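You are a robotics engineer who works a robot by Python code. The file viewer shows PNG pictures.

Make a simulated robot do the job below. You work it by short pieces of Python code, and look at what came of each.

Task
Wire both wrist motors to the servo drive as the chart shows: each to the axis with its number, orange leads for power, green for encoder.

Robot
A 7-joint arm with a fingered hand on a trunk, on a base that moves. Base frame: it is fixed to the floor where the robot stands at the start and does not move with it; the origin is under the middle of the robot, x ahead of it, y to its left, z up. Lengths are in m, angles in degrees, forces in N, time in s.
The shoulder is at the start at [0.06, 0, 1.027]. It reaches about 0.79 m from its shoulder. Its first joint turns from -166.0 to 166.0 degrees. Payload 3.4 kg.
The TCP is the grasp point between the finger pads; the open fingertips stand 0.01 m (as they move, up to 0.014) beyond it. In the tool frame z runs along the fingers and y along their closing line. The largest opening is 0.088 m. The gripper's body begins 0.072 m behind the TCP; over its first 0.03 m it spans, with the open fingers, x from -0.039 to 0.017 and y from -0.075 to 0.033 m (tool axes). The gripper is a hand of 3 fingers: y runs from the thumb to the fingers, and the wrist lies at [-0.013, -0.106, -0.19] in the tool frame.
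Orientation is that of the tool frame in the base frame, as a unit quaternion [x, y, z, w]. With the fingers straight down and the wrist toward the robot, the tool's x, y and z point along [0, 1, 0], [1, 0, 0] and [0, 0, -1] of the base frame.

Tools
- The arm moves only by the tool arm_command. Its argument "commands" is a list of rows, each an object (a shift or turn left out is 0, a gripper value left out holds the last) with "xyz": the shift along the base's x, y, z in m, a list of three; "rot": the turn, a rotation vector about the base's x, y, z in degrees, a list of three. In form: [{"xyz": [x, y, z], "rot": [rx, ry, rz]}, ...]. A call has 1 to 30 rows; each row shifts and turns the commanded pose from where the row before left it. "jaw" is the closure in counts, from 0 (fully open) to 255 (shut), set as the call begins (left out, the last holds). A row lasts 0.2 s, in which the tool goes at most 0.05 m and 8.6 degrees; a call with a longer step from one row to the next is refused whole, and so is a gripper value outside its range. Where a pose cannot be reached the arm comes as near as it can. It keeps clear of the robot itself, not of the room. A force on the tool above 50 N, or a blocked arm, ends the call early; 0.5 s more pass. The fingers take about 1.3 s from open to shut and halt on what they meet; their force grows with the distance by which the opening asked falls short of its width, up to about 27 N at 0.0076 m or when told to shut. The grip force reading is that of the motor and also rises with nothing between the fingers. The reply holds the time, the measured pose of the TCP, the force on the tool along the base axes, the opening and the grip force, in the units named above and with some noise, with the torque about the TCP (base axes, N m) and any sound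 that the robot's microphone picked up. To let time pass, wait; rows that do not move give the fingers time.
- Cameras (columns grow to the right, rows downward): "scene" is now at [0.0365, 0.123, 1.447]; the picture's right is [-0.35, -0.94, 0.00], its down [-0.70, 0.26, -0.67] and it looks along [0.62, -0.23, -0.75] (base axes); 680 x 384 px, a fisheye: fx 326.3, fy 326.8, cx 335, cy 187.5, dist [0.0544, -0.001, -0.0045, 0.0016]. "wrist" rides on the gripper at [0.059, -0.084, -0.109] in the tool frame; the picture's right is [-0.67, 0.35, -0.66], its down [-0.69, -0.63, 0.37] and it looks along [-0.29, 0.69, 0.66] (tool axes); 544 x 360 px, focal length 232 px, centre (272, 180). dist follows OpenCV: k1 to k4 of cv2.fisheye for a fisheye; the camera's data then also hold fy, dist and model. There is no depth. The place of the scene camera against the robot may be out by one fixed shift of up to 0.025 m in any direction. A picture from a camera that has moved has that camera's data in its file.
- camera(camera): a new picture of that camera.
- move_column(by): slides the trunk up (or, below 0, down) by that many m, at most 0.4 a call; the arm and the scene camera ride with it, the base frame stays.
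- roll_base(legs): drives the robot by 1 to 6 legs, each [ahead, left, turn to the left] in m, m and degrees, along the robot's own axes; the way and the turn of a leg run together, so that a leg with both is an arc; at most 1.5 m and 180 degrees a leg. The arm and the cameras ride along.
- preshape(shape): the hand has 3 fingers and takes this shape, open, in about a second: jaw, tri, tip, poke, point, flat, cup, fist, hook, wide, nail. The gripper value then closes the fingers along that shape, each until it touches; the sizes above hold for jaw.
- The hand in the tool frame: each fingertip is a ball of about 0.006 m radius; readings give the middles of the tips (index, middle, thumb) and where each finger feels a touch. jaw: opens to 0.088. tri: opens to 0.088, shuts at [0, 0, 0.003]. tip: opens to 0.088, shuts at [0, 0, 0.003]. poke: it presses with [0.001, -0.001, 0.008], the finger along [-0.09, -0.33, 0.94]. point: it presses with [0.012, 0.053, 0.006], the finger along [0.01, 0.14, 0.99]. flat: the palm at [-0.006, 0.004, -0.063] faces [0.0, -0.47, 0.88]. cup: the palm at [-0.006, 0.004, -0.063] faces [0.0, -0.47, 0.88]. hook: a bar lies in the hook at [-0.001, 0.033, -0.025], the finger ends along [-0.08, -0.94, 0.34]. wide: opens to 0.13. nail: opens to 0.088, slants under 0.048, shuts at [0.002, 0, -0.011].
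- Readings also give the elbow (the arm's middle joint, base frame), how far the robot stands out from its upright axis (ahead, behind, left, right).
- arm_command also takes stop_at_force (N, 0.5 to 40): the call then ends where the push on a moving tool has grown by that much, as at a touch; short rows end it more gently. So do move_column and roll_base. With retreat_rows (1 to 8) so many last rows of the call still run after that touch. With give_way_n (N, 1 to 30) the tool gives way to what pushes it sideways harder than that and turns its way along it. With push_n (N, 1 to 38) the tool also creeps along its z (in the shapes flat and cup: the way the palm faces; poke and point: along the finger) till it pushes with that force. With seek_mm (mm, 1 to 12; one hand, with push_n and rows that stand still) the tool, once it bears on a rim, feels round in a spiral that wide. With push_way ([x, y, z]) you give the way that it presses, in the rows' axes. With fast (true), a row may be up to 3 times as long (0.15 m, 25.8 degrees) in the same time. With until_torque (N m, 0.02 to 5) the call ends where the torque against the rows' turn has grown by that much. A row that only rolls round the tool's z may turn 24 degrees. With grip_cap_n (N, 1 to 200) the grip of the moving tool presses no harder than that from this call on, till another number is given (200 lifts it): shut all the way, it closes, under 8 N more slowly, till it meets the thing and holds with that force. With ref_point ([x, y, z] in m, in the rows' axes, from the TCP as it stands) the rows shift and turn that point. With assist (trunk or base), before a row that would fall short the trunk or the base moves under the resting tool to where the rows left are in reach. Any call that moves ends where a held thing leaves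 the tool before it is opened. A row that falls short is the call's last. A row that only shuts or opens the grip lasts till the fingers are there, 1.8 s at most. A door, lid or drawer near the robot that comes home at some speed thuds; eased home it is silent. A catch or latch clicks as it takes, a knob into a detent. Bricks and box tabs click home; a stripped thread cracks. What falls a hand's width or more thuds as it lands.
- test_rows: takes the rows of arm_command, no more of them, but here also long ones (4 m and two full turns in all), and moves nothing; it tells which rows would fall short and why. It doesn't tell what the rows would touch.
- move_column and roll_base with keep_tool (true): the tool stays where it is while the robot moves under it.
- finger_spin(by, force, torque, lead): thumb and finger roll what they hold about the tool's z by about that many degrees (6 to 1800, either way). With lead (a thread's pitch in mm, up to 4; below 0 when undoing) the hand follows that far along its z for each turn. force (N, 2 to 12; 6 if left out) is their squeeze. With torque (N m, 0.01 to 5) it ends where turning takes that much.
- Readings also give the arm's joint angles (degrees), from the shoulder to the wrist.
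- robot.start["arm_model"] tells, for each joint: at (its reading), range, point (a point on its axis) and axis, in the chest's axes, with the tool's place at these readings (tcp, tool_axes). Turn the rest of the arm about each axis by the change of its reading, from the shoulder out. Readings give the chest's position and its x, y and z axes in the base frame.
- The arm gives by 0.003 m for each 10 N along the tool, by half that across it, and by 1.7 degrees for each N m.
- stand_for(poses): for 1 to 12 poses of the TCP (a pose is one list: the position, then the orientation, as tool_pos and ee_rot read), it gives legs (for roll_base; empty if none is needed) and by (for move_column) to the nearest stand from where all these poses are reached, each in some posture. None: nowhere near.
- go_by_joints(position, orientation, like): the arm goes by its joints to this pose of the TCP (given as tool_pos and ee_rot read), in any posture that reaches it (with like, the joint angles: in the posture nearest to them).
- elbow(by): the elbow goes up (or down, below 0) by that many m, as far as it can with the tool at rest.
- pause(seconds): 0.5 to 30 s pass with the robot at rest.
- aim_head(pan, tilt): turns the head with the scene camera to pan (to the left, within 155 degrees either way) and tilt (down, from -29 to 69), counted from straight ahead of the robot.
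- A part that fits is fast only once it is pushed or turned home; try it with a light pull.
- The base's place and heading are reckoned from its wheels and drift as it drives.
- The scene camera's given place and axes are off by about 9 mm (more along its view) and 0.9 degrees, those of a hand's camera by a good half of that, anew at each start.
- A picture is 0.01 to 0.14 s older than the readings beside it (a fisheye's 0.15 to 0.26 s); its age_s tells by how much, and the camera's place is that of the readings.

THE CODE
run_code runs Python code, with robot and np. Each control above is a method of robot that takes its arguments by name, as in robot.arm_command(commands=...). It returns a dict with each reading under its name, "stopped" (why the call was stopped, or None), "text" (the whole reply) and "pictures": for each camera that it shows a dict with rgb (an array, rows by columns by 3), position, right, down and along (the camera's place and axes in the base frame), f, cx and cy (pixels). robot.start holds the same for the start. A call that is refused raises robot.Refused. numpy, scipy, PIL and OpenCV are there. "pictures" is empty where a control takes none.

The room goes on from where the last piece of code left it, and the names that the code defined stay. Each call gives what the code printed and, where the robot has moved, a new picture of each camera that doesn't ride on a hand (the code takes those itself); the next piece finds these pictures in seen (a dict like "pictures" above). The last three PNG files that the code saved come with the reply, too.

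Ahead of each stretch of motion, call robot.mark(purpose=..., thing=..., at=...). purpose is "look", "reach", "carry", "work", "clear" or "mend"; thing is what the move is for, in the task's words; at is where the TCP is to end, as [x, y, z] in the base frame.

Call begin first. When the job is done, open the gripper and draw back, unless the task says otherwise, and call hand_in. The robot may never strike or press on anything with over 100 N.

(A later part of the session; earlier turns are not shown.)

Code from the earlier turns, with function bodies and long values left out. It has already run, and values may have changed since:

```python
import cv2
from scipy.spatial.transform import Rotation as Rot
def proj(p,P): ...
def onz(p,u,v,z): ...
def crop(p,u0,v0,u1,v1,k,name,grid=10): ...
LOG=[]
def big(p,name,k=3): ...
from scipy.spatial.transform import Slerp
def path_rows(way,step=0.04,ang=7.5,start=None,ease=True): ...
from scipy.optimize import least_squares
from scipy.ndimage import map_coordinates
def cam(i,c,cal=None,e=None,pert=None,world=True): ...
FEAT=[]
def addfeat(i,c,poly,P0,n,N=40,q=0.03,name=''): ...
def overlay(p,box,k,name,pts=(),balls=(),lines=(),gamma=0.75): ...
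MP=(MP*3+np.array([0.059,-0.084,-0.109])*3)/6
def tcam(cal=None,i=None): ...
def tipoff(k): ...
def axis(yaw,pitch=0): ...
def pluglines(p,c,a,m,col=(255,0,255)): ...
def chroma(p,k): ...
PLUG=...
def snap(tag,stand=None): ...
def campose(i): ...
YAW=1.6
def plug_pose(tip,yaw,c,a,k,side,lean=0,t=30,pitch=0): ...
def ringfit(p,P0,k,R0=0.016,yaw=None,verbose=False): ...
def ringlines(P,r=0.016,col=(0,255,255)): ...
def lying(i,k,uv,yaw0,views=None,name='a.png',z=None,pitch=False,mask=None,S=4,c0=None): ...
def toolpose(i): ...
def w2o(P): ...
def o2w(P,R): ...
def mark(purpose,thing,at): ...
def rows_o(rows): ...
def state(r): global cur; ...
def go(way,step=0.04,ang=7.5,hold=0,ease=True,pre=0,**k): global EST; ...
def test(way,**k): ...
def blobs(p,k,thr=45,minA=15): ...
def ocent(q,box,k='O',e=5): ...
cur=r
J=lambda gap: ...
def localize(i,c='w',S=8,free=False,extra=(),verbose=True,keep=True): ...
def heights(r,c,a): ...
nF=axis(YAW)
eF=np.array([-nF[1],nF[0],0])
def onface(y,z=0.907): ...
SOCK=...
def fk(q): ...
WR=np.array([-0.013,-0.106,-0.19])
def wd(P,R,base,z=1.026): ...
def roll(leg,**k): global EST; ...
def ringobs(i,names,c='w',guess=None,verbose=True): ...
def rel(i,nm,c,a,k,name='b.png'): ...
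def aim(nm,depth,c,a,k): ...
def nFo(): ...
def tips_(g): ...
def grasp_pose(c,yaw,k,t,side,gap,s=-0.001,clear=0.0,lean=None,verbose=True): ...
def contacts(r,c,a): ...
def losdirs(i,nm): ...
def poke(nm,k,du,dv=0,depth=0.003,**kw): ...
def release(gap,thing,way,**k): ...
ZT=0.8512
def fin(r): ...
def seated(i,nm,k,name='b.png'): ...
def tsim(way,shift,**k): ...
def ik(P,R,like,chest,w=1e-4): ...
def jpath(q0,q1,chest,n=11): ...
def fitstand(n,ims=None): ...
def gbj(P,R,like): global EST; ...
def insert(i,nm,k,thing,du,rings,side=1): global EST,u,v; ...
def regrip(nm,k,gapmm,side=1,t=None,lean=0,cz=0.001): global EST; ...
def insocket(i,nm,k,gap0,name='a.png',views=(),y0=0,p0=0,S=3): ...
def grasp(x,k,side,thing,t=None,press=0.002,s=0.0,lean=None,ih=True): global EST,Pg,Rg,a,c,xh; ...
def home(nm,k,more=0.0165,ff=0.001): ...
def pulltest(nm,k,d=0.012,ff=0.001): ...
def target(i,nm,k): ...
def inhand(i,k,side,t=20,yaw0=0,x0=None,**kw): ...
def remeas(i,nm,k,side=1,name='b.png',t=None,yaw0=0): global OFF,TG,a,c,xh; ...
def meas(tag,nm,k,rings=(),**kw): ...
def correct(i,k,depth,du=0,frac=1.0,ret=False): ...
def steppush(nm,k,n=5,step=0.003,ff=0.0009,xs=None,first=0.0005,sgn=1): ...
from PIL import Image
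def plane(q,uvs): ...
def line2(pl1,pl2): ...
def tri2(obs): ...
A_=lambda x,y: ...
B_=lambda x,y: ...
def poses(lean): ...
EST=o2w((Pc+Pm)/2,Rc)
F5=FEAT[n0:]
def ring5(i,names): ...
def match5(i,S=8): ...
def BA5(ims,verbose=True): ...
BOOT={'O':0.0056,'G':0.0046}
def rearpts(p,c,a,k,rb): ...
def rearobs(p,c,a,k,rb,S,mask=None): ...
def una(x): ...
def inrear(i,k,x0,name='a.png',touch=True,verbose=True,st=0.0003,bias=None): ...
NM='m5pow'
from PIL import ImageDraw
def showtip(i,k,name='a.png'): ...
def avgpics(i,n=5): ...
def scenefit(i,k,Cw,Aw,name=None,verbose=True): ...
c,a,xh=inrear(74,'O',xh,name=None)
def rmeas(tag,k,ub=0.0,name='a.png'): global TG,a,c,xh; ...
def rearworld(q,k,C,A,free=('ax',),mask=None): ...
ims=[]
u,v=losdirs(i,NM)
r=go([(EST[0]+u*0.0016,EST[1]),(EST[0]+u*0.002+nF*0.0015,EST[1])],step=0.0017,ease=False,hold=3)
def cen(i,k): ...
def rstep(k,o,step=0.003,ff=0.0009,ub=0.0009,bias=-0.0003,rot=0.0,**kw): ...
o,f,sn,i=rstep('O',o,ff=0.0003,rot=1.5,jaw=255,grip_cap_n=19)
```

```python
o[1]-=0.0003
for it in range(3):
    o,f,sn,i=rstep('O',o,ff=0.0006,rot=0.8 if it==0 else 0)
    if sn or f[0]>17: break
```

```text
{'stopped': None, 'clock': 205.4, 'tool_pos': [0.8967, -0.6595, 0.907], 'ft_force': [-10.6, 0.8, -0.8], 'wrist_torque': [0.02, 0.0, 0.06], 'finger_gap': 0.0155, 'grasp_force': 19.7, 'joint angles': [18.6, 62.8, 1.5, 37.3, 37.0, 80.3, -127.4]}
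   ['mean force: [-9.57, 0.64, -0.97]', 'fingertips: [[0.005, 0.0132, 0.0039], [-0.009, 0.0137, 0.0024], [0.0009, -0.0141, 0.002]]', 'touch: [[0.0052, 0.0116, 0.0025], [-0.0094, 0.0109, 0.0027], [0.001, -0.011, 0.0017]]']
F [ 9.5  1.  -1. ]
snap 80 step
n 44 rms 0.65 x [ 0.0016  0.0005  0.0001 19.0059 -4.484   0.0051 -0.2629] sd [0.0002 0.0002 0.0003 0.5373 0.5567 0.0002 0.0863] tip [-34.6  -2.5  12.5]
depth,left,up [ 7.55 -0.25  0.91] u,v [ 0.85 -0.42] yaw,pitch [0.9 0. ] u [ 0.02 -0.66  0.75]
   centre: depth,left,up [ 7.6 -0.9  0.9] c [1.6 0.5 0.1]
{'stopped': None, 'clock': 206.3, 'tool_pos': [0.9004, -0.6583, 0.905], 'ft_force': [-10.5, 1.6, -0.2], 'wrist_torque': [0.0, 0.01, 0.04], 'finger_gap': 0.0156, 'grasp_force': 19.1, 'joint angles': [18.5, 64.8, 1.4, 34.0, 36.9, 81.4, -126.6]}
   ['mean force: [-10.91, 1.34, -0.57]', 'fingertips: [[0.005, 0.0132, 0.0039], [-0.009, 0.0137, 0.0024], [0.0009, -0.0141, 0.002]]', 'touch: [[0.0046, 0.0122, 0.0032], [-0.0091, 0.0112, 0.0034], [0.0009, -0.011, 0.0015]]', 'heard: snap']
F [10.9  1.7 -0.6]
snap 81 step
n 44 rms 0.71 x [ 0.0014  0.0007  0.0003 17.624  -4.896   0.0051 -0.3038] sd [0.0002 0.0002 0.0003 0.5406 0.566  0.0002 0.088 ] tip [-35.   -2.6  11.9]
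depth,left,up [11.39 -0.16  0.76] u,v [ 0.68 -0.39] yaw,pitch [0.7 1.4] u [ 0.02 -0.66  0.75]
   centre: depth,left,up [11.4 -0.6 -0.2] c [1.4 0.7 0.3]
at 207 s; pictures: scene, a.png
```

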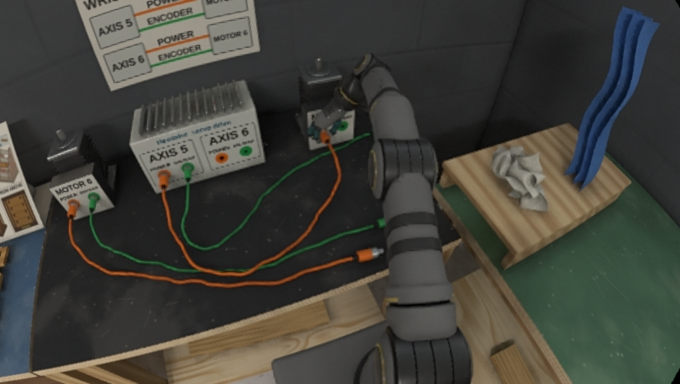

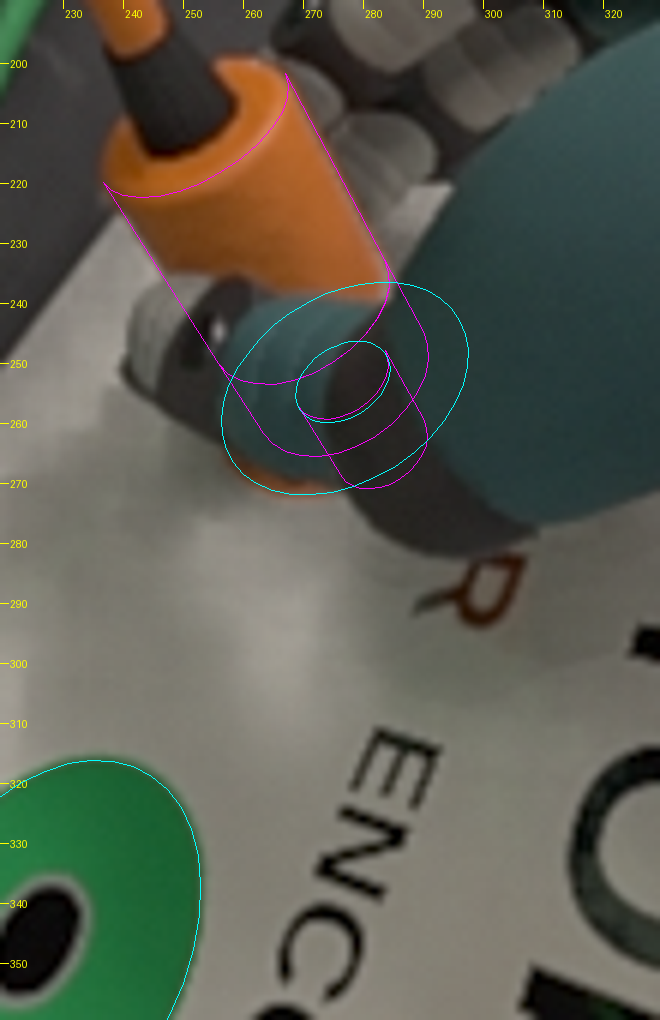

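```python
r=go([(EST[0]+nF*0.0025,EST[1])],step=0.0025,ease=False,hold=2); print('F',np.round(fin(r),1)); i=rmeas('seat','O',ub=0.0009,name=None)
i=pulltest(NM,'O',d=0.012,ff=-0.001); rmeas(i,'O',ub=0.0009)
```

```text
{'stopped': None, 'clock': 207.4, 'tool_pos': [0.9024, -0.6608, 0.9067], 'ft_force': [-14.2, 2.1, -1.6], 'wrist_torque': [-0.02, 0.0, 0.03], 'finger_gap': 0.0156, 'grasp_force': 18.7, 'joint angles': [18.3, 66.3, 1.4, 31.1, 36.8, 82.4, -125.7]}
   ['mean force: [-13.77, 1.94, -0.68]', 'fingertips: [[0.005, 0.0142, 0.0043], [-0.009, 0.0137, 0.0024], [0.0009, -0.0141, 0.002]]', 'touch: [[0.0044, 0.0105, 0.0031], [-0.0087, 0.0101, 0.0031], [0.0007, -0.0096, 0.0026]]']
F [13.7  2.4 -0.7]
snap 82 seat
n 45 rms 0.65 x [ 0.0019  0.0007 -0.     17.7932 -5.5239  0.005  -0.2684] sd [0.0002 0.0002 0.0003 0.5372 0.5571 0.0002 0.0849] tip [-34.4  -2.9  11.7]
depth,left,up [12.49 -0.46  0.96] u,v [ 1.03 -0.29] yaw,pitch [0.  1.2] u [ 0.02 -0.66  0.75]
{'stopped': None, 'clock': 209.1, 'tool_pos': [0.8978, -0.6596, 0.9062], 'ft_force': [7.3, 0.1, -0.9], 'wrist_torque': [0.02, -0.03, -0.08], 'finger_gap': 0.0151, 'grasp_force': 18.1, 'joint angles': [18.9, 60.7, 1.8, 41.2, 37.2, 78.3, -128.6]}
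   ['mean force: [7.77, -0.39, -0.89]', 'fingertips: [[0.0039, 0.0122, 0.0029], [-0.0102, 0.0144, 0.0021], [-0.003, -0.0153, 0.0018]]', 'touch: [[0.0042, 0.0098, 0.0031], [-0.0108, 0.0094, 0.0029], [-0.002, -0.0124, 0.0019]]']
force in,left,up [-7.8 -0.7 -0.9]
snap 83 pull
n 27 rms 0.82 x [ 0.0024 -0.0007 -0.0017 17.331  -4.239   0.0053 -0.5532] sd [0.0006 0.0002 0.0004 1.2675 1.2575 0.0003 0.0886] tip [-34.1  -3.5   9.7]
depth,left,up [ 6.61 -1.61  2.47] u,v [ 2.92 -0.44] yaw,pitch [1.  2.1] u [ 0.02 -0.66  0.75]
at 209 s; pictures: scene, b.png, a.png
```

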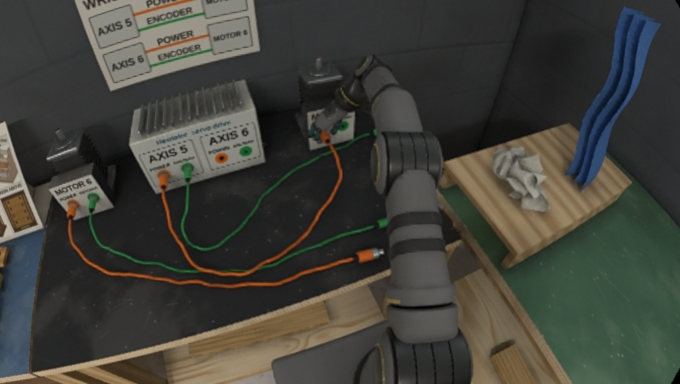

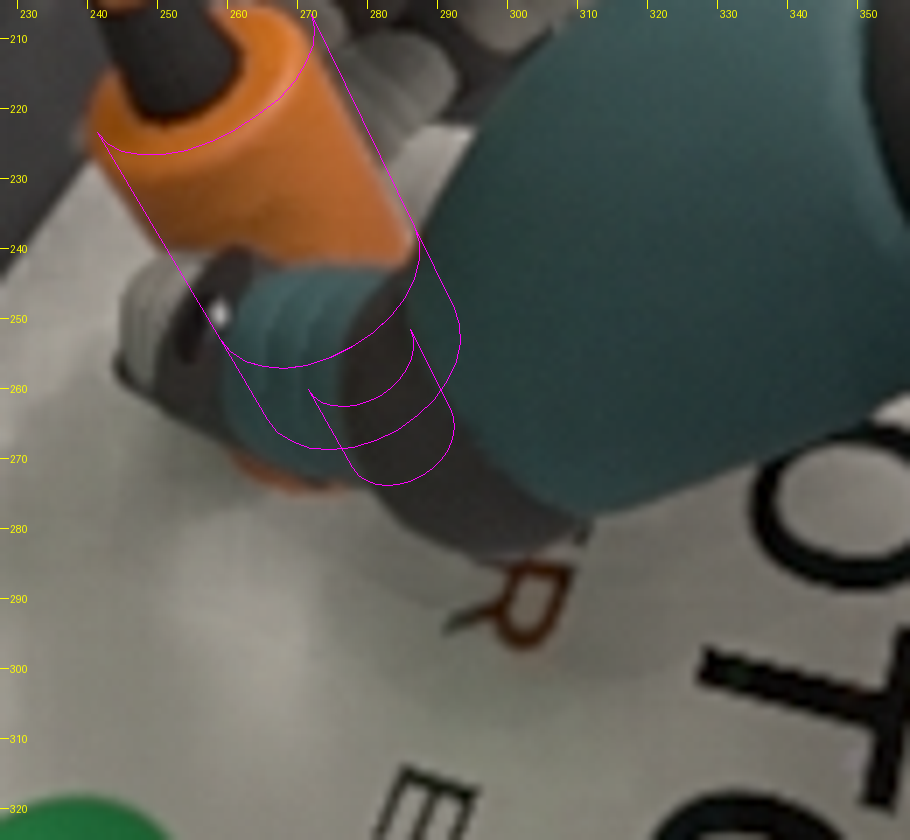

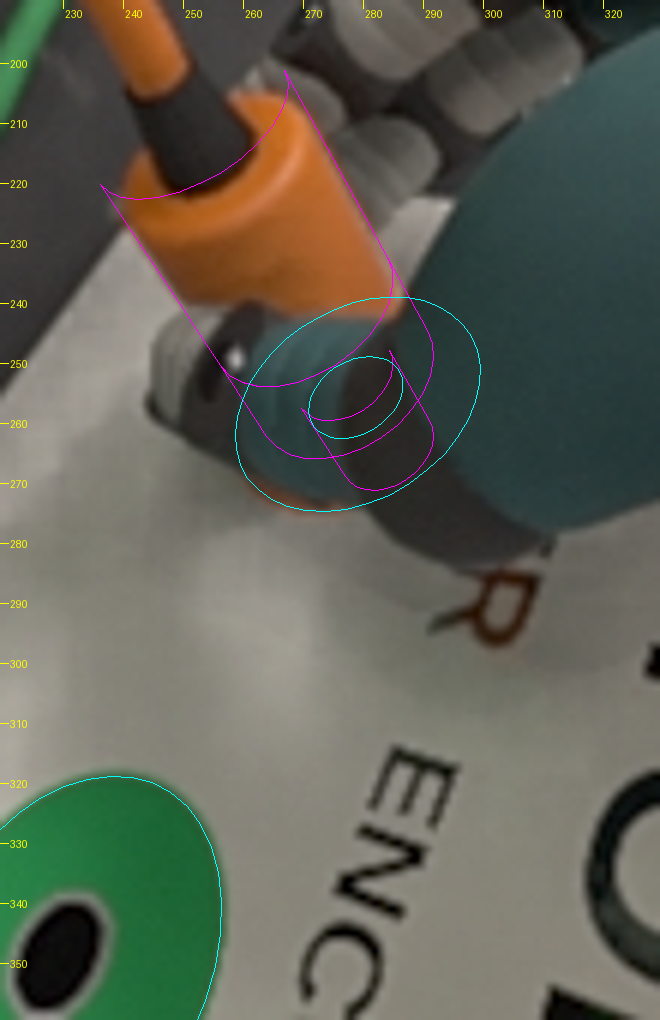

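```python
import itertools
def boxpts(lo,hi,n=3): return np.array(list(itertools.product(*[np.linspace(l,h,n) for l,h in zip(lo,hi)])))
HP=np.vstack([boxpts([-0.016,-0.029,-0.01],[0.012,0.029,0.009]),boxpts([-0.024,-0.05,-0.072],[0.02,0.045,-0.025]),boxpts([-0.039,-0.075,-0.109],[0.02,0.033,-0.072]),MP+boxpts([-.02]*3,[.02]*3),WR+boxpts([-.04]*3,[.04]*3)])
def obst():
    def B(y0,y1,d0,d1,z1): return (np.array([d0,y0,ZT]),np.array([d1,y1,z1]))
    # in face coordinates (depth from the face of M5 / the drive, along the face, height)
    s5=SOCK['m5pow']; e5=s5@eF; d5=s5@nF; e6=SOCK['a6enc']@eF; d6=SOCK['a6enc']@nF
    return [B(e5-0.094,e5+0.032,d5,d5+0.045,0.975),B(e5-0.085,e5+0.023,d5+0.04,d5+0.15,1.09),B(e6-0.042,e6+0.257,d6,d6+0.15,1.045)]
def clearance(way,start=None,n=12):
    P0,R0=start or EST; out=[]; rows=path_rows(way,0.01,3,start=(P0,R0),ease=False); P,R=P0.copy(),R0
    for r_ in rows:
        P=P+r_['xyz']; R=Rot.from_rotvec(r_['rot'],degrees=True)*R; W=P+R.apply(HP); Wf=np.c_[W@nF,W@eF,W[:,2]]
        out.append(min(np.linalg.norm(np.maximum(np.maximum(lo-Wf,Wf-hi),0),axis=1).min() for lo,hi in obst()))
    print('clearance mm',(np.array(out)*1000).round().astype(int))
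xG=lying(71,'G',(240,210),-85,name=None); q=cam(71,'w'); print('edge',[onz(q,*uv,ZT).round(4) for uv in ((200,297),(224,258),(249,205),(268,170))])
Pg,Rg,ln=grasp_pose(xG[:3],xG[3],'G',20,-1,0.030,s=0.001)
sl=Slerp([0,1],Rot.concatenate([EST[1],Rg]))
way=[(EST[0]+[-0.006,0,0.018],EST[1]),(EST[0]+[-0.025,-0.025,0.04],sl(0.12)),(np.array([0.865,-0.78,0.945]),sl(0.65)),(Pg+[-0.016,-0.008,0.052],sl(0.95)),(Pg+[0,0,0.03],Rg)]
clearance(way+[(Pg,Rg)]); test(way+[(Pg,Rg)],step=0.03)
```

```text
n 59 rms 0.4 sd [0.0005 0.0005 0.0005 0.5942 0.2834]
lying G [  0.925   -0.8303   0.8602 -86.2357   0.0234]
edge [array([ 0.8217, -0.8536,  0.8512]), array([ 0.8702, -0.8563,  0.8512]), array([ 0.9538, -0.8488,  0.8512]), array([ 1.0395, -0.8465,  0.8512])]
lean 4.9 tip heights [ 8.5838 13.5417  7.4   ] P [ 0.9253 -0.8296  0.8627]
clearance mm [15 18 25 31 35 36 35 35 34 32 31 29 28 27 25 24 23 22 22 21 20 20 22 26 25 26 22 21 24 26 29 31 29 23 21 16 15 15]
16 every row is in reach
at 209 s; pictures: scene
```

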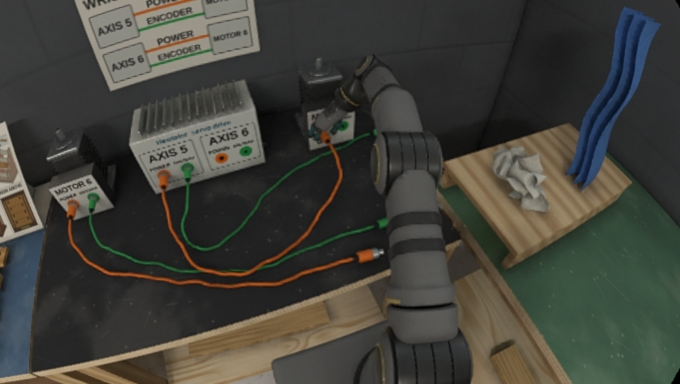

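```python
mark('clear','orange lead in MOTOR 5 power',way[0][0])
r=robot.arm_command(commands=[dict(xyz=[0,0,0])]*2,jaw=J(0.030),grip_cap_n=200); state(r)
mark('reach','green lead of AXIS 5, free plug',Pg)
r=go(way,step=0.03)
i=snap('preG2R'); print(match5(i)); localize(i)
xG2=lying(i,'G',None,xG[3],c0=xG[:3],name='a.png')
big(cam(i,'w'),'b.png',2); q=cam(i,'s'); u_,v_=proj(q,SOCK['m5pow'])[0].astype(int); overlay(q,(u_-30,v_-30,u_+60,v_+40),10,'c.png',lines=pluglines(q,SOCK['m5pow']-nF*(tipoff('O')-0.0125),nF,PLUG['O']))
```

```text
{'stopped': None, 'clock': 210.9, 'tool_pos': [0.8953, -0.6603, 0.9061], 'ft_force': [0.7, -0.3, 0.3], 'wrist_torque': [-0.03, 0.03, 0.05], 'finger_gap': 0.0284, 'grasp_force': 0.0, 'joint angles': [18.9, 60.7, 1.8, 41.1, 37.1, 78.4, -128.6]}
   ['mean force: [1.65, 0.15, 0.05]', 'fingertips: [[0.0038, 0.0216, 0.0043], [-0.0094, 0.0215, 0.0028], [-0.0005, -0.0211, 0.0025]]']
{'stopped': None, 'clock': 214.5, 'tool_pos': [0.9281, -0.8245, 0.8919], 'ft_force': [0.3, -0.2, 0.3], 'wrist_torque': [0.02, -0.03, -0.02], 'finger_gap': 0.0286, 'grasp_force': 0.0, 'joint angles': [9.1, 52.2, -22.9, 65.5, 44.7, 22.9, -61.0]}
   ['fingertips: [[0.0038, 0.0216, 0.0043], [-0.0094, 0.0215, 0.0028], [-0.0003, -0.0212, 0.0032]]']
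snap 84 preG2R
9
loc 84 w n 9 med 0.18 [-0.2179  1.2354 -0.017 ] [-0.0335 -0.0233  0.0165]
n 46 rms 0.65 sd [0.0004 0.0004 0.0004 0.4361 0.2927]
lying G [  0.9255  -0.8305   0.8598 -86.2772  -0.1152]
at 215 s; pictures: scene, a.png, b.png, c.png
```

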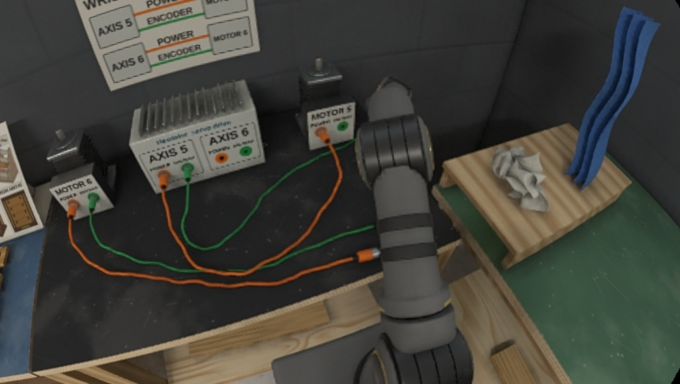

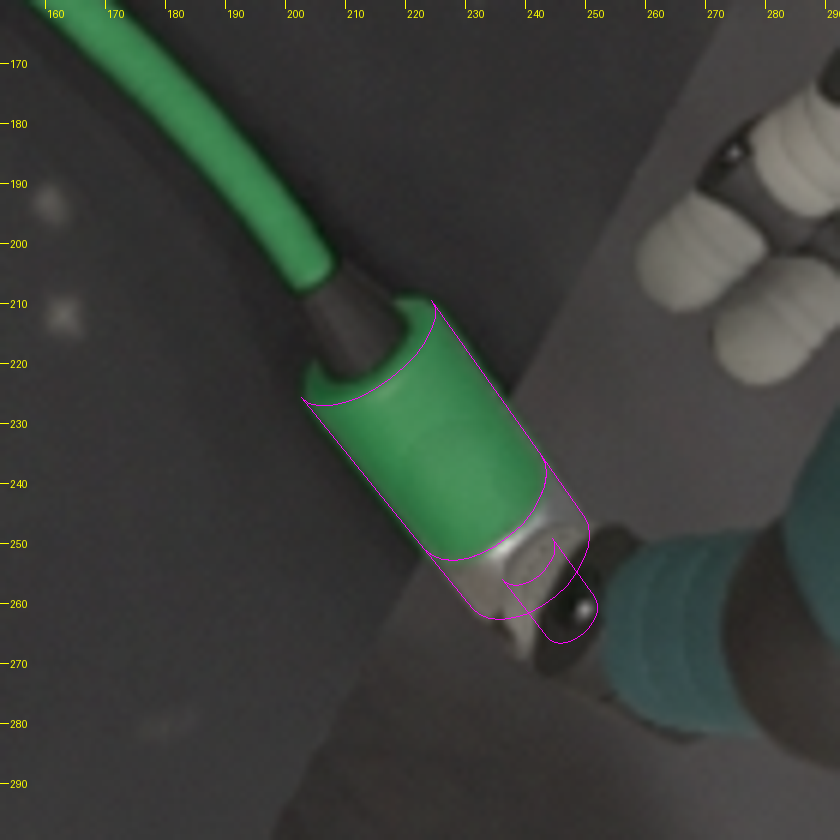

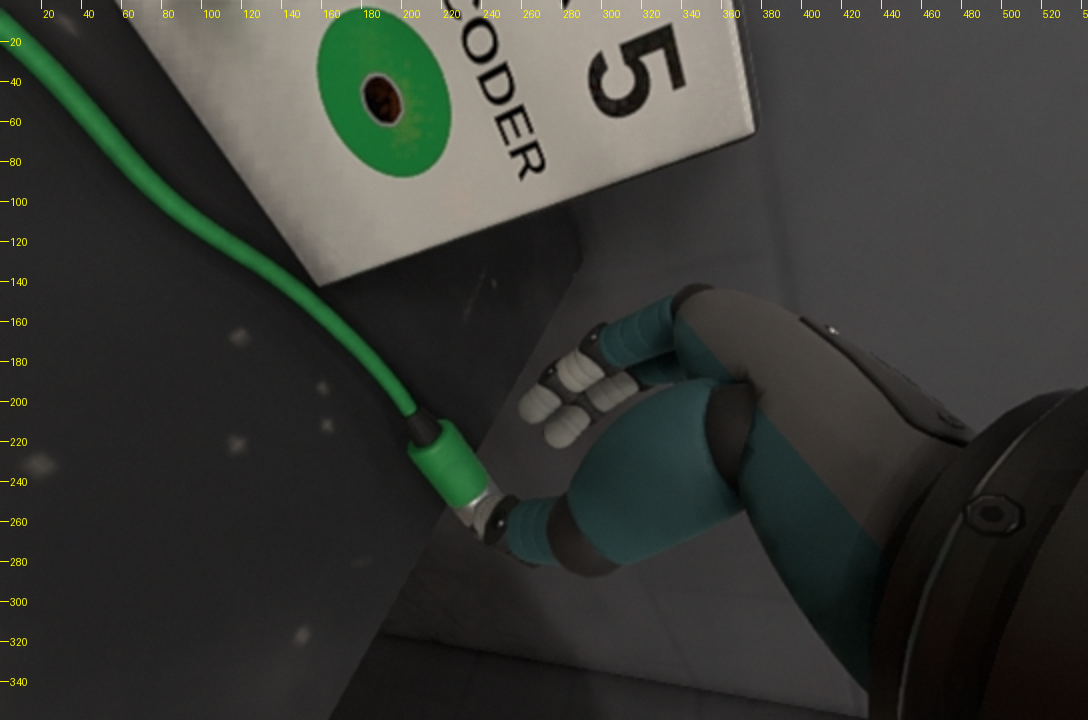

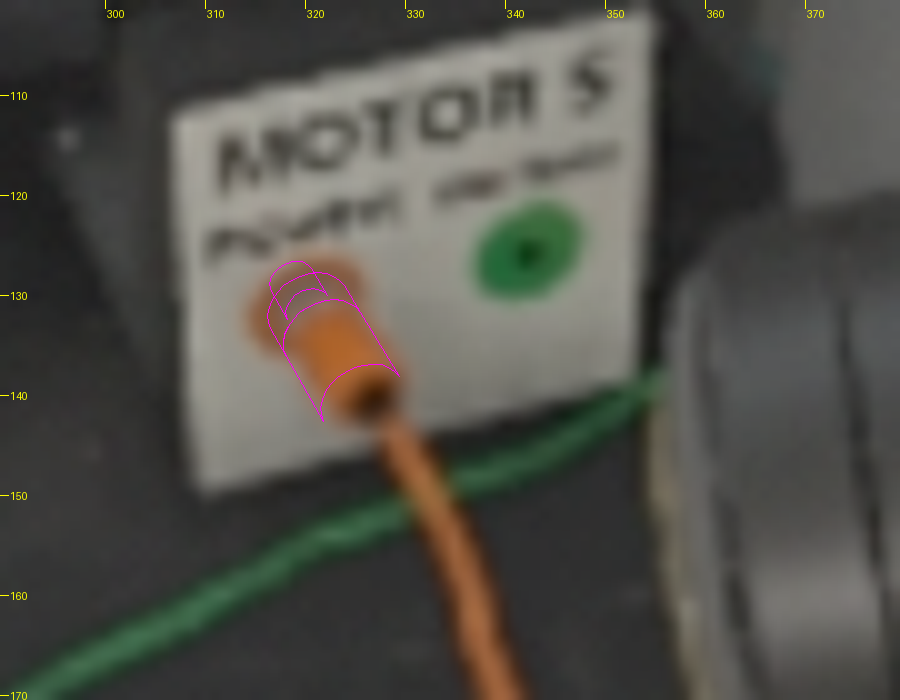

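```python
n1=len(FEAT)
addfeat(84,'w',[(228,4),(360,4),(368,60),(262,100),(235,60)],SOCK['m5pow'],-nF,N=25,name='m5')
addfeat(84,'w',[(5,190),(110,155),(175,185),(190,240),(195,290),(160,340),(5,340)],np.array([0,0,ZT]),[0,0,1],N=8,q=0.1,name='bench5')
F5+=FEAT[n1:]
for j in (71,72,73,74,75): match5(j,S=3)
ring5(84,['m5enc']); BA5([71,72,73,74,75,84])
xG2=lying(84,'G',None,xG[3],c0=xG[:3],name=None,views=[(71,'w')],pitch=True)
for fr in (('ax',),('uu',)): rearworld(cam(84,'w'),'G',xG2[:3],axis(xG2[3]),fr,mask=lambda uv:uv[1]>245)
print(toolpose(84)[0],EST[0])
xG2[:2]-=(toolpose(84)[0]-EST[0])[:2]*0.7
i=grasp(xG2,'G',-1,'green lead of AXIS 5, free plug',press=0.002,s=0.002,ih=False)
print(cur.get('touch'),cur['fingertips'])
BOOT['G']=0.0045
c,a,xh=inrear(i,'G',np.array([0.0,-0.001,0.003,20,0])); heights(cur,c,a); contacts(cur,c,a)
P,R=toolpose(i); print('world c',P+R.apply(c),R.apply(a),np.degrees(np.arctan2(*R.apply(a)[1::-1])))
```

```text
84 m5enc [191.1715  49.7869] [ 0.9262 -0.7255  0.906 ] 0.01592
71 50 0.06 [ 0.5  0.  -0.6] [ 0.08  0.02 -0.05]
72 56 0.04 [ 0.8 -0.3 -0.3] [-0.04  0.06 -0.04]
73 47 0.04 [ 0.1 -0.5 -0.2] [ 0.   -0.02  0.02]
74 20 0.04 [-0.4 -0.3  0.7] [ 0.01 -0.02  0.02]
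75 19 0.04 [0.5 0.9 0. ] [-0.03  0.05  0.06]
84 40 0.05 [-0.3  1.1 -0.1] [ 0.01 -0.01 -0.01]
sock {'m5pow': array([ 0.9244, -0.6633,  0.906 ]), 'm5enc': array([ 0.9262, -0.7253,  0.906 ])} dyaw 0.06 dZT -0.26
n 108 rms 0.56 sd [0.0004 0.0005 0.0005 0.5633 0.6451]
lying G [  0.9261  -0.831    0.8592 -85.6681  -0.7678]
n 49 axial,v mm [ 0.49 -0.11] turn v,u [0.54 0.  ] rb 0.005 bias -0.06
n 47 axial,v mm [ 0.42 -0.12] turn v,u [0.7  4.01] rb 0.0052 bias -0.15
[ 0.9254 -0.8302  0.8928] [ 0.9253 -0.8296  0.8927]
lean 4.9 tip heights [ 8.4654 13.4234  7.4   ] P [ 0.9263 -0.8309  0.8626]
{'stopped': None, 'clock': 216.5, 'tool_pos': [0.9289, -0.8267, 0.863], 'ft_force': [0.0, -0.1, 3.1], 'wrist_torque': [-0.01, 0.07, -0.03], 'finger_gap': 0.0287, 'grasp_force': 0.0, 'joint angles': [11.1, 54.9, -19.4, 65.7, 45.9, 19.2, -64.0]}
   ['fingertips: [[0.0038, 0.0216, 0.0043], [-0.0094, 0.0215, 0.0028], [-0.0002, -0.0213, 0.0015]]', 'touch: [-, -, [0.0027, -0.0245, 0.0102]]']
{'stopped': None, 'clock': 218.6, 'tool_pos': [0.9289, -0.8264, 0.8615], 'ft_force': [0.8, -0.8, 2.1], 'wrist_torque': [-0.01, 0.01, 0.02], 'finger_gap': 0.0112, 'grasp_force': 12.5, 'joint angles': [11.2, 54.9, -19.2, 65.8, 46.0, 19.0, -64.2]}
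   ['mean force: [-0.14, -0.36, 2.72]', 'fingertips: [[0.005, 0.0095, 0.0044], [-0.01, 0.0101, 0.0032], [-0.0011, -0.0151, 0.0023]]', 'touch: [[0.0054, 0.0069, 0.0041], [-0.0094, 0.0058, 0.0046], [-0.0014, -0.0123, 0.0035]]']
snap 85 grip
tool [ 0.9259 -0.8308  0.862 ] planned [ 0.9263 -0.8309  0.8626]
[[0.0054, 0.0069, 0.0041], [-0.0094, 0.0058, 0.0046], [-0.0014, -0.0123, 0.0035]] [[0.005, 0.0095, 0.0044], [-0.01, 0.0101, 0.0032], [-0.0011, -0.0151, 0.0023]]
n 35 rms 0.67 x [-0.0014 -0.0028  0.0027 16.5732 -3.3523  0.0052 -0.0551] sd [0.0002 0.0002 0.0003 0.8001 0.7609 0.0001 0.0964] tip [-38.1  -5.   13.6]
tips above axis (mm) [-3.4  2.   0.3] along [-6.4  7.6  0.3]
contacts above axis (mm) [-3.3  0.5 -0.8] along [-6.7  7.7  0.8] side [ 9.3  9.  -9.5]
world c [ 0.9235 -0.8332  0.8598] [ 0.0096 -0.9984  0.056 ] -89.44848839984499
at 219 s; pictures: scene, a.png
```

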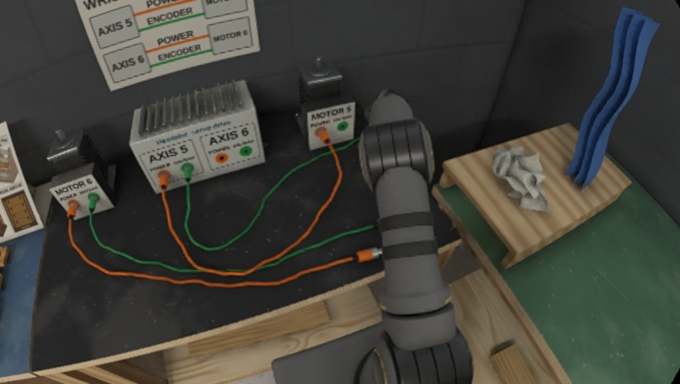

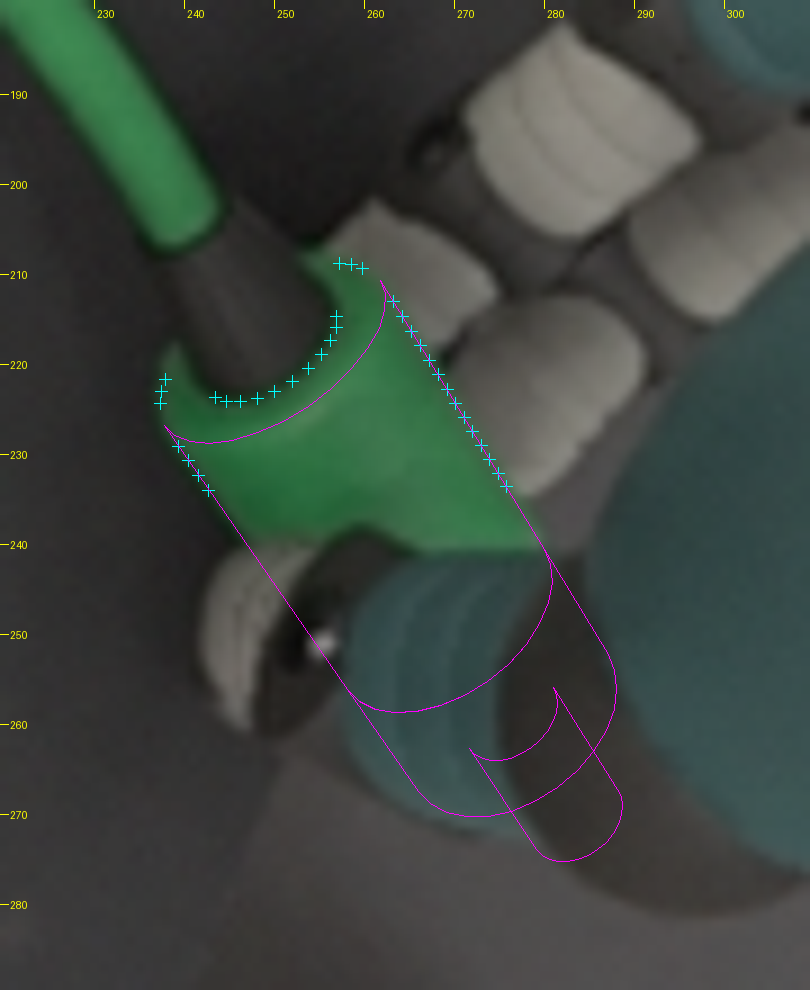

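```python
BOOT['G']=0.0052; UB={'O':2.9,'G':4.0}
def touchof(rd):
    try:
        T=np.array(rd['touch'],float); assert T.shape==(3,3) and np.isfinite(T).all(); return T
    except Exception: return None
def inrear2(i,k,x0,name='a.png',touch=True,verbose=True,extra=()):
    q=tcam(i=i); rd=LOG[i]['r']; tips=np.array(rd['fingertips']); tuv=proj(q,tips); mask=lambda uv: uv[1]>tuv[2][1]-14; h=PLUG[k]['L']/2
    TCs=[T for T in [touchof(rd)]+[touchof(e) for e in extra] if T is not None]
    def img(x):
        c_,a_=una(x); re=c_-a_*h; l=q['position']-re; l-=a_*(l@a_); l/=np.linalg.norm(l); b=a_+l*np.radians(UB[k]); b/=np.linalg.norm(b); return re+a_*0.0003+b*h,b
    x=np.r_[x0[:5],BOOT[k],0.0]
    # coarse search along the axis first
    ch=cv2.GaussianBlur(chroma(q,k),(0,0),0.7); a_=una(x)[1]; sc=[]
    for s_ in np.arange(-0.006,0.0061,0.0004):
        y=x.copy(); y[:3]+=a_*s_; P,N,T,K=rearpts(q,*img(y),k,x[5]); m=np.array(K)!='side'; sg=np.where(np.array(K)[m]=='boot',1,1)[:,None]
        sc.append(((map_coordinates(ch,proj(q,P[m]+a_*0.001).T[::-1],order=1)-map_coordinates(ch,proj(q,P[m]-a_*0.001).T[::-1],order=1)).mean(),s_))
    x[:3]+=a_*max(sc)[1]
    for S in (5,4,3,2,1.5,1.5):
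        ob=rearobs(q,*img(x),k,x[5],S,mask); J_=[o[0] for o in ob]; U=np.array([o[1] for o in ob]); NN=np.array([o[2] for o in ob])
        def res(x):
            c_,a_=una(x); d=(((proj(q,rearpts(q,*img(x),k,x[5])[0][J_])-U)*NN).sum(1)+x[6])/0.25; out=[np.sign(d)*np.sqrt(2*np.log1p(d*d/2)),[(x[5]-BOOT[k])/0.0003,x[6]/0.5,(x[3]-x0[3])/8,(x[4]-x0[4])/8]]
            dist=lambda T:np.linalg.norm(np.cross(T-c_,a_),axis=1)
            if touch:
                for T in TCs: d=dist(T); e=np.array([(d[0]-d[1])/0.0007,((d[0]+d[1])/2-d[2])/0.0008]); out.append(np.sign(e)*np.sqrt(4*np.log1p(e*e/4)))
                d=dist(tips); out.append([(d[0]-d[1])/0.0012,((d[0]+d[1])/2-d[2])/0.0015])
            return np.concatenate(out)
        f=least_squares(res,x,x_scale=[1e-3]*3+[1,1,1e-3,1]); x=f.x
    c_,a_=una(x)
    if verbose: print('n',len(ob),'rms',np.sqrt(np.mean(f.fun[:len(ob)]**2)).round(2),'x',x.round(4),'tip',((c_+a_*tipoff(k))*1000).round(1))
    if name: overlay(q,(220,180,310,290),9,name,lines=pluglines(q,c_,a_,PLUG[k]),pts=[(P,(0,255,255)) for P in rearpts(q,*img(x),k,x[5])[0][J_]])
    return c_,a_,x
def rmeas(tag,k,ub=0,name='a.png',extra=()):
    global c,a,xh,TG
    i=snap(tag) if isinstance(tag,str) else tag
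    if isinstance(tag,str) and NM.startswith('m5'): match5(i,S=5)
    localize(i,verbose=False); c,a,xh=inrear2(i,k,xh,name=None,extra=extra); TG=SOCK[NM]; showtip(i,k,name); return i
# check on the orange insertion just done
xg85=xh.copy(); NM='m5pow'; xh=np.array([0.0007,-0.0009,0.0002,19,-1])
for j in (74,75,76,77,78,79,80,81,82,83): print(j,end=' '); rmeas(j,'O',name=None)
c,a,xh=inrear2(85,'G',xg85,name=None); P,R=toolpose(85); print('world c',P+R.apply(c),R.apply(a),np.degrees(np.arctan2(*R.apply(a)[1::-1])))
NM='m5enc'
for ln in (-12,-16,-20):
    Pn,Rn=plug_pose(SOCK[NM]-nF*0.008,YAW,c,a,'G',-1,lean=ln,t=20); print(ln,wd(Pn+nF*0.027,Rot.from_euler('z',2.5,degrees=True)*Rn,(0.262,-0.594)))
```

```text
74 n 41 rms 0.64 x [ 0.0012 -0.0007  0.0003 20.2227 -1.5555  0.0051 -0.2162] tip [-34.8  -1.7  13.6]
depth,left,up [-9.94 -0.75 -0.01] u,v [0.45 0.6 ] yaw,pitch [-0.8 -1.7] u [ 0.02 -0.61  0.79]
75 n 42 rms 0.63 x [ 0.0013 -0.0007  0.0001 20.2893 -2.2072  0.0051 -0.2743] tip [-34.6  -2.2  13.4]
depth,left,up [-1.4   0.18 -0.71] u,v [-0.66  0.31] yaw,pitch [-0.4 -0.5] u [ 0.02 -0.63  0.77]
76 n 42 rms 0.71 x [ 0.0015 -0.0002  0.0008 18.2254 -3.2545  0.0051 -0.202 ] tip [-34.9  -2.4  12.7]
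depth,left,up [ 1.83 -0.01  0.08] u,v [ 0.07 -0.05] yaw,pitch [-1.3  1.7] u [ 0.02 -0.63  0.77]
77 n 42 rms 0.75 x [ 0.0022 -0.0002  0.0004 18.1059 -3.9226  0.0051 -0.2423] tip [-34.1  -2.9  12.2]
depth,left,up [2.56 0.   0.16] u,v [ 0.12 -0.11] yaw,pitch [-2.   1.8] u [ 0.02 -0.63  0.78]
78 n 42 rms 0.68 x [ 0.002  -0.0002  0.0003 21.312  -2.6     0.0051 -0.285 ] tip [-33.7  -2.   14.2]
depth,left,up [ 3.36 -0.02  0.2 ] u,v [ 0.17 -0.1 ] yaw,pitch [-0.8 -1.6] u [ 0.02 -0.63  0.78]
79 n 44 rms 0.75 x [ 0.0016  0.0005  0.0003 19.8035 -3.342   0.0051 -0.2713] tip [-34.4  -1.7  13.2]
depth,left,up [6.43 0.03 0.06] u,v [ 0.02 -0.06] yaw,pitch [0.1 0.1] u [ 0.02 -0.65  0.76]
80 n 44 rms 0.68 x [ 0.0022  0.0005 -0.0002 20.8627 -2.8121  0.005  -0.3461] tip [-33.6  -1.4  13.5]
depth,left,up [6.97 0.22 0.22] u,v [ 0.02 -0.31] yaw,pitch [ 1.6 -0.9] u [ 0.02 -0.66  0.75]
81 n 44 rms 0.73 x [ 0.0022  0.0007 -0.     19.8538 -2.7023  0.0051 -0.4255] tip [-33.8  -1.1  13. ]
depth,left,up [10.66  0.57 -0.1 ] u,v [-0.45 -0.36] yaw,pitch [1.8 0.1] u [ 0.02 -0.66  0.75]
82 n 45 rms 0.67 x [ 0.0026  0.0008 -0.0003 19.6337 -3.7448  0.0051 -0.3489] tip [-33.5  -1.7  12.6]
depth,left,up [11.85  0.05  0.3 ] u,v [ 0.19 -0.24] yaw,pitch [0.8 0.3] u [ 0.02 -0.66  0.75]
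83 n 44 rms 0.78 x [-0.0017 -0.0009 -0.0002 19.7623 -2.0799  0.005  -0.6147] tip [-37.8  -2.3  12.8]
depth,left,up [11.14 -0.73  1.42] u,v [ 1.55 -0.4 ] yaw,pitch [2.  0.6] u [ 0.02 -0.66  0.75]
n 36 rms 0.62 x [-0.0002 -0.0026  0.0023 20.3073  0.2538  0.0052 -0.2033] tip [-36.2  -2.5  15.6]
world c [ 0.9236 -0.832   0.8597] [ 0.0779 -0.997  -0.0034] -85.52959755342093
-12 0.5762533707917867
-16 0.5711418044375938
-20 0.5661244101754785
at 219 s; pictures: none, as the robot has not moved
```

```python
Pn,Rn=plug_pose(SOCK[NM]-nF*0.007,YAW,c,a,'G',-1,lean=-19,t=20)
sl=Slerp([0,1],Rot.concatenate([EST[1],Rn]))
way=[(EST[0]+[-0.003,0,0.02],sl(0.02)),(np.array([0.878,-0.815,0.905]),sl(0.25)),(np.array([0.852,-0.765,0.912]),sl(0.7)),(Pn-nF*0.02+[0,-0.004,0.001],sl(0.97)),(Pn,Rn)]
HP0=HP.copy(); HP=np.vstack([HP0,c+a*tipoff('G')]); clearance(way); HP=HP0
test(way+[(Pn+nF*0.027,Rn)],step=0.025,ang=6)
```

```text
clearance mm [16 15 14 14 13 10 13 20 24 26 27 27 27 27 27 27 29 31 34 36 39 41 42 43 40 37 35 33 31 29 27 19  7]
18 every row is in reach
at 219 s; pictures: scene
```

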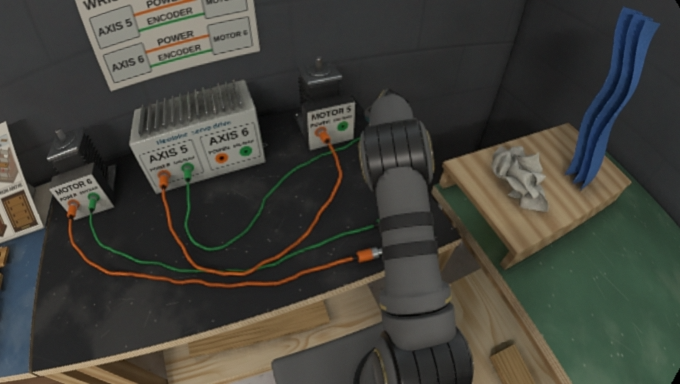

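```python
way[1]=(np.array([0.876,-0.822,0.903]),sl(0.2))
mark('carry','green lead to MOTOR 5 encoder',Pn)
r=go(way,step=0.025,ang=6,hold=1,jaw=255,grip_cap_n=12)
i=rmeas('nearM5E','G'); print(cur.get('touch')); heights(cur,c,a); localize(i); big(cam(i,'w'),'b.png',2)
```

```text
{'stopped': None, 'clock': 222.6, 'tool_pos': [0.8811, -0.7184, 0.9063], 'ft_force': [0.4, -0.4, -0.3], 'wrist_torque': [0.01, 0.0, -0.01], 'finger_gap': 0.0104, 'grasp_force': 8.5, 'joint angles': [19.8, 51.5, 1.1, 54.4, 24.7, 67.0, -128.3]}
   ['fingertips: [[0.005, 0.0095, 0.0044], [-0.0092, 0.0103, 0.0031], [0.0005, -0.0156, 0.0032]]', 'touch: [[0.0046, 0.0062, 0.0026], [-0.0079, 0.0059, 0.0041], [0.0001, -0.0123, 0.004]]']
snap 86 nearM5E
n 36 rms 0.51 x [ 0.0007 -0.003   0.0025 19.0146 -0.1111  0.0052 -0.1829] tip [-35.6  -3.1  15. ]
depth,left,up [-8.33 -0.88  0.12] u,v [0.44 0.77] yaw,pitch [0.2 1.2] u [ 0.01 -0.38  0.92]
[[0.0046, 0.0062, 0.0026], [-0.0079, 0.0059, 0.0041], [0.0001, -0.0123, 0.004]]
tips above axis (mm) [-3.2  2.6 -0.6] along [-3.5  9.5  0.4]
loc 86 w n 77 med 0.12 [ 0.6114  0.5947 -0.297 ] [ 0.1051 -0.0147 -0.1073]
at 223 s; pictures: scene, a.png, b.png
```

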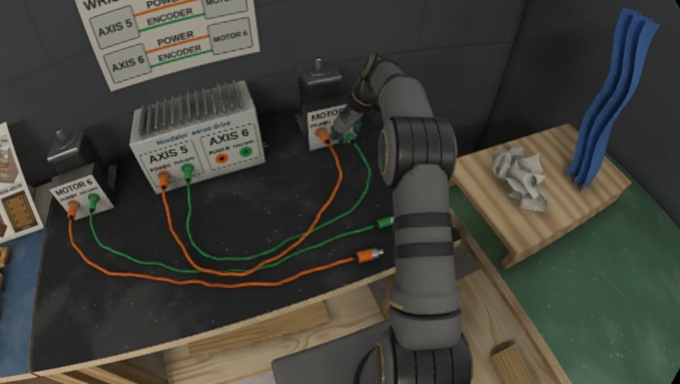

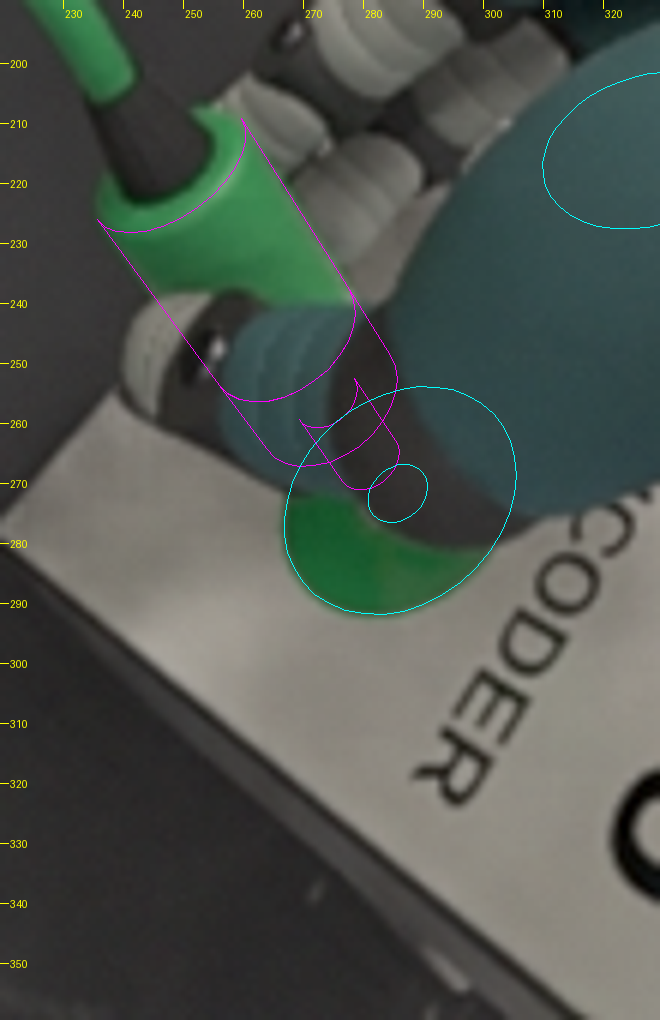

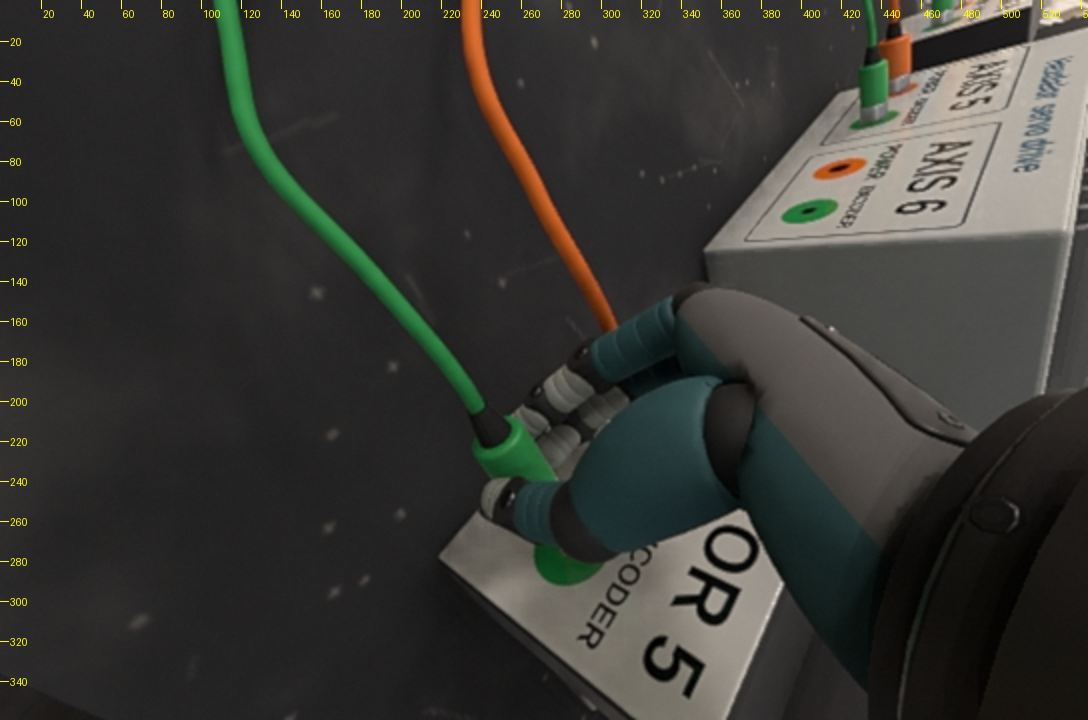

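```python
rmeas(86,'G',name=None,extra=[LOG[85]['r']])
Pc_,Rc_=correct(86,'G',-0.0025,frac=0.6)
mark('work','green plug into MOTOR 5 encoder',Pc_+nF*0.015)
r=go([(Pc_-nF*0.002,Rc_),(Pc_,Rc_)],step=0.004,ease=False,hold=1)
i=rmeas('lined','G',extra=[LOG[86]['r']]); print(cur['touch'])
```

```text
n 36 rms 0.5 x [ 0.0005 -0.0029  0.0027 18.7552 -0.449   0.0052 -0.1397] tip [-35.8  -3.2  15. ]
depth,left,up [-8.11 -0.97  0.17] u,v [0.53 0.83] yaw,pitch [0.  1.5] u [ 0.01 -0.38  0.92]
{'stopped': None, 'clock': 223.4, 'tool_pos': [0.888, -0.7174, 0.906], 'ft_force': [-0.2, -0.9, -1.1], 'wrist_torque': [-0.03, 0.02, 0.0], 'finger_gap': 0.0104, 'grasp_force': 8.1, 'joint angles': [19.3, 53.7, 0.9, 50.3, 24.4, 69.0, -127.0]}
   ['fingertips: [[0.005, 0.0095, 0.0044], [-0.0092, 0.0103, 0.0031], [0.0005, -0.0156, 0.0032]]', 'touch: [[0.0043, 0.0064, 0.0025], [-0.0081, 0.0058, 0.0041], [-0.0003, -0.0121, 0.0022]]']
snap 87 lined
n 36 rms 0.56 x [ 0.0006 -0.003   0.0025 18.47   -0.5742  0.0052 -0.2259] tip [-35.7  -3.3  14.7]
depth,left,up [-2.67  0.29  0.67] u,v [ 0.51 -0.52] yaw,pitch [-0.   1.3] u [ 0.01 -0.37  0.93]
[[0.0043, 0.0064, 0.0025], [-0.0081, 0.0058, 0.0041], [-0.0003, -0.0121, 0.0022]]
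at 223 s; pictures: scene, a.png
```

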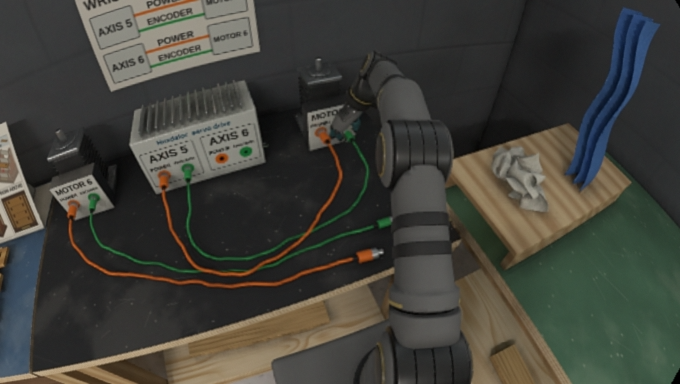

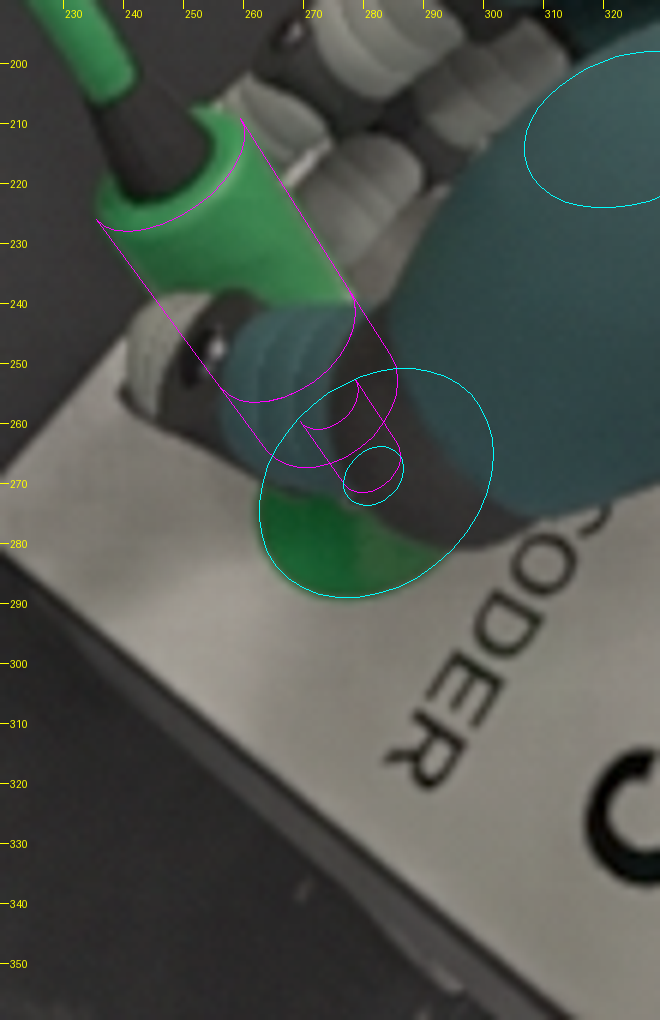

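```python
u,v=losdirs(i,NM); P1=EST[0]-u*0.0004+v*0.00045
r=go([(P1+nF*0.001,EST[1]),(P1+nF*0.006,EST[1])],step=0.002,ease=False,hold=2); print(np.round(fin(r),1))
i=rmeas('poke','G'); print(cur['touch']); o=cen(i,'G')
```

```text
{'stopped': None, 'clock': 224.8, 'tool_pos': [0.8919, -0.7176, 0.9063], 'ft_force': [-1.6, 0.1, -0.9], 'wrist_torque': [-0.03, -0.01, 0.0], 'finger_gap': 0.0104, 'grasp_force': 8.6, 'joint angles': [19.1, 55.9, 0.9, 46.5, 24.2, 70.3, -126.1]}
   ['mean force: [-1.72, 0.19, 0.12]', 'fingertips: [[0.005, 0.0095, 0.0044], [-0.0092, 0.0103, 0.0031], [0.0005, -0.0156, 0.0032]]', 'touch: [[0.005, 0.0061, 0.0036], [-0.0077, 0.006, 0.0038], [-0.0001, -0.0126, 0.0025]]']
[1.7 0.3 0.1]
snap 88 poke
n 38 rms 0.6 x [ 0.0014 -0.003   0.0023 17.5564 -1.0612  0.0051 -0.2765] tip [-35.1  -3.7  13.9]
depth,left,up [ 2.11 -0.47  0.78] u,v [0.9  0.14] yaw,pitch [-0.2  2.3] u [ 0.01 -0.38  0.93]
[[0.005, 0.0061, 0.0036], [-0.0077, 0.006, 0.0038], [-0.0001, -0.0126, 0.0025]]
   centre: depth,left,up [ 2.1 -0.3 -0.8] c [ 1.4 -3.   2.3]
at 225 s; pictures: scene, a.png
```

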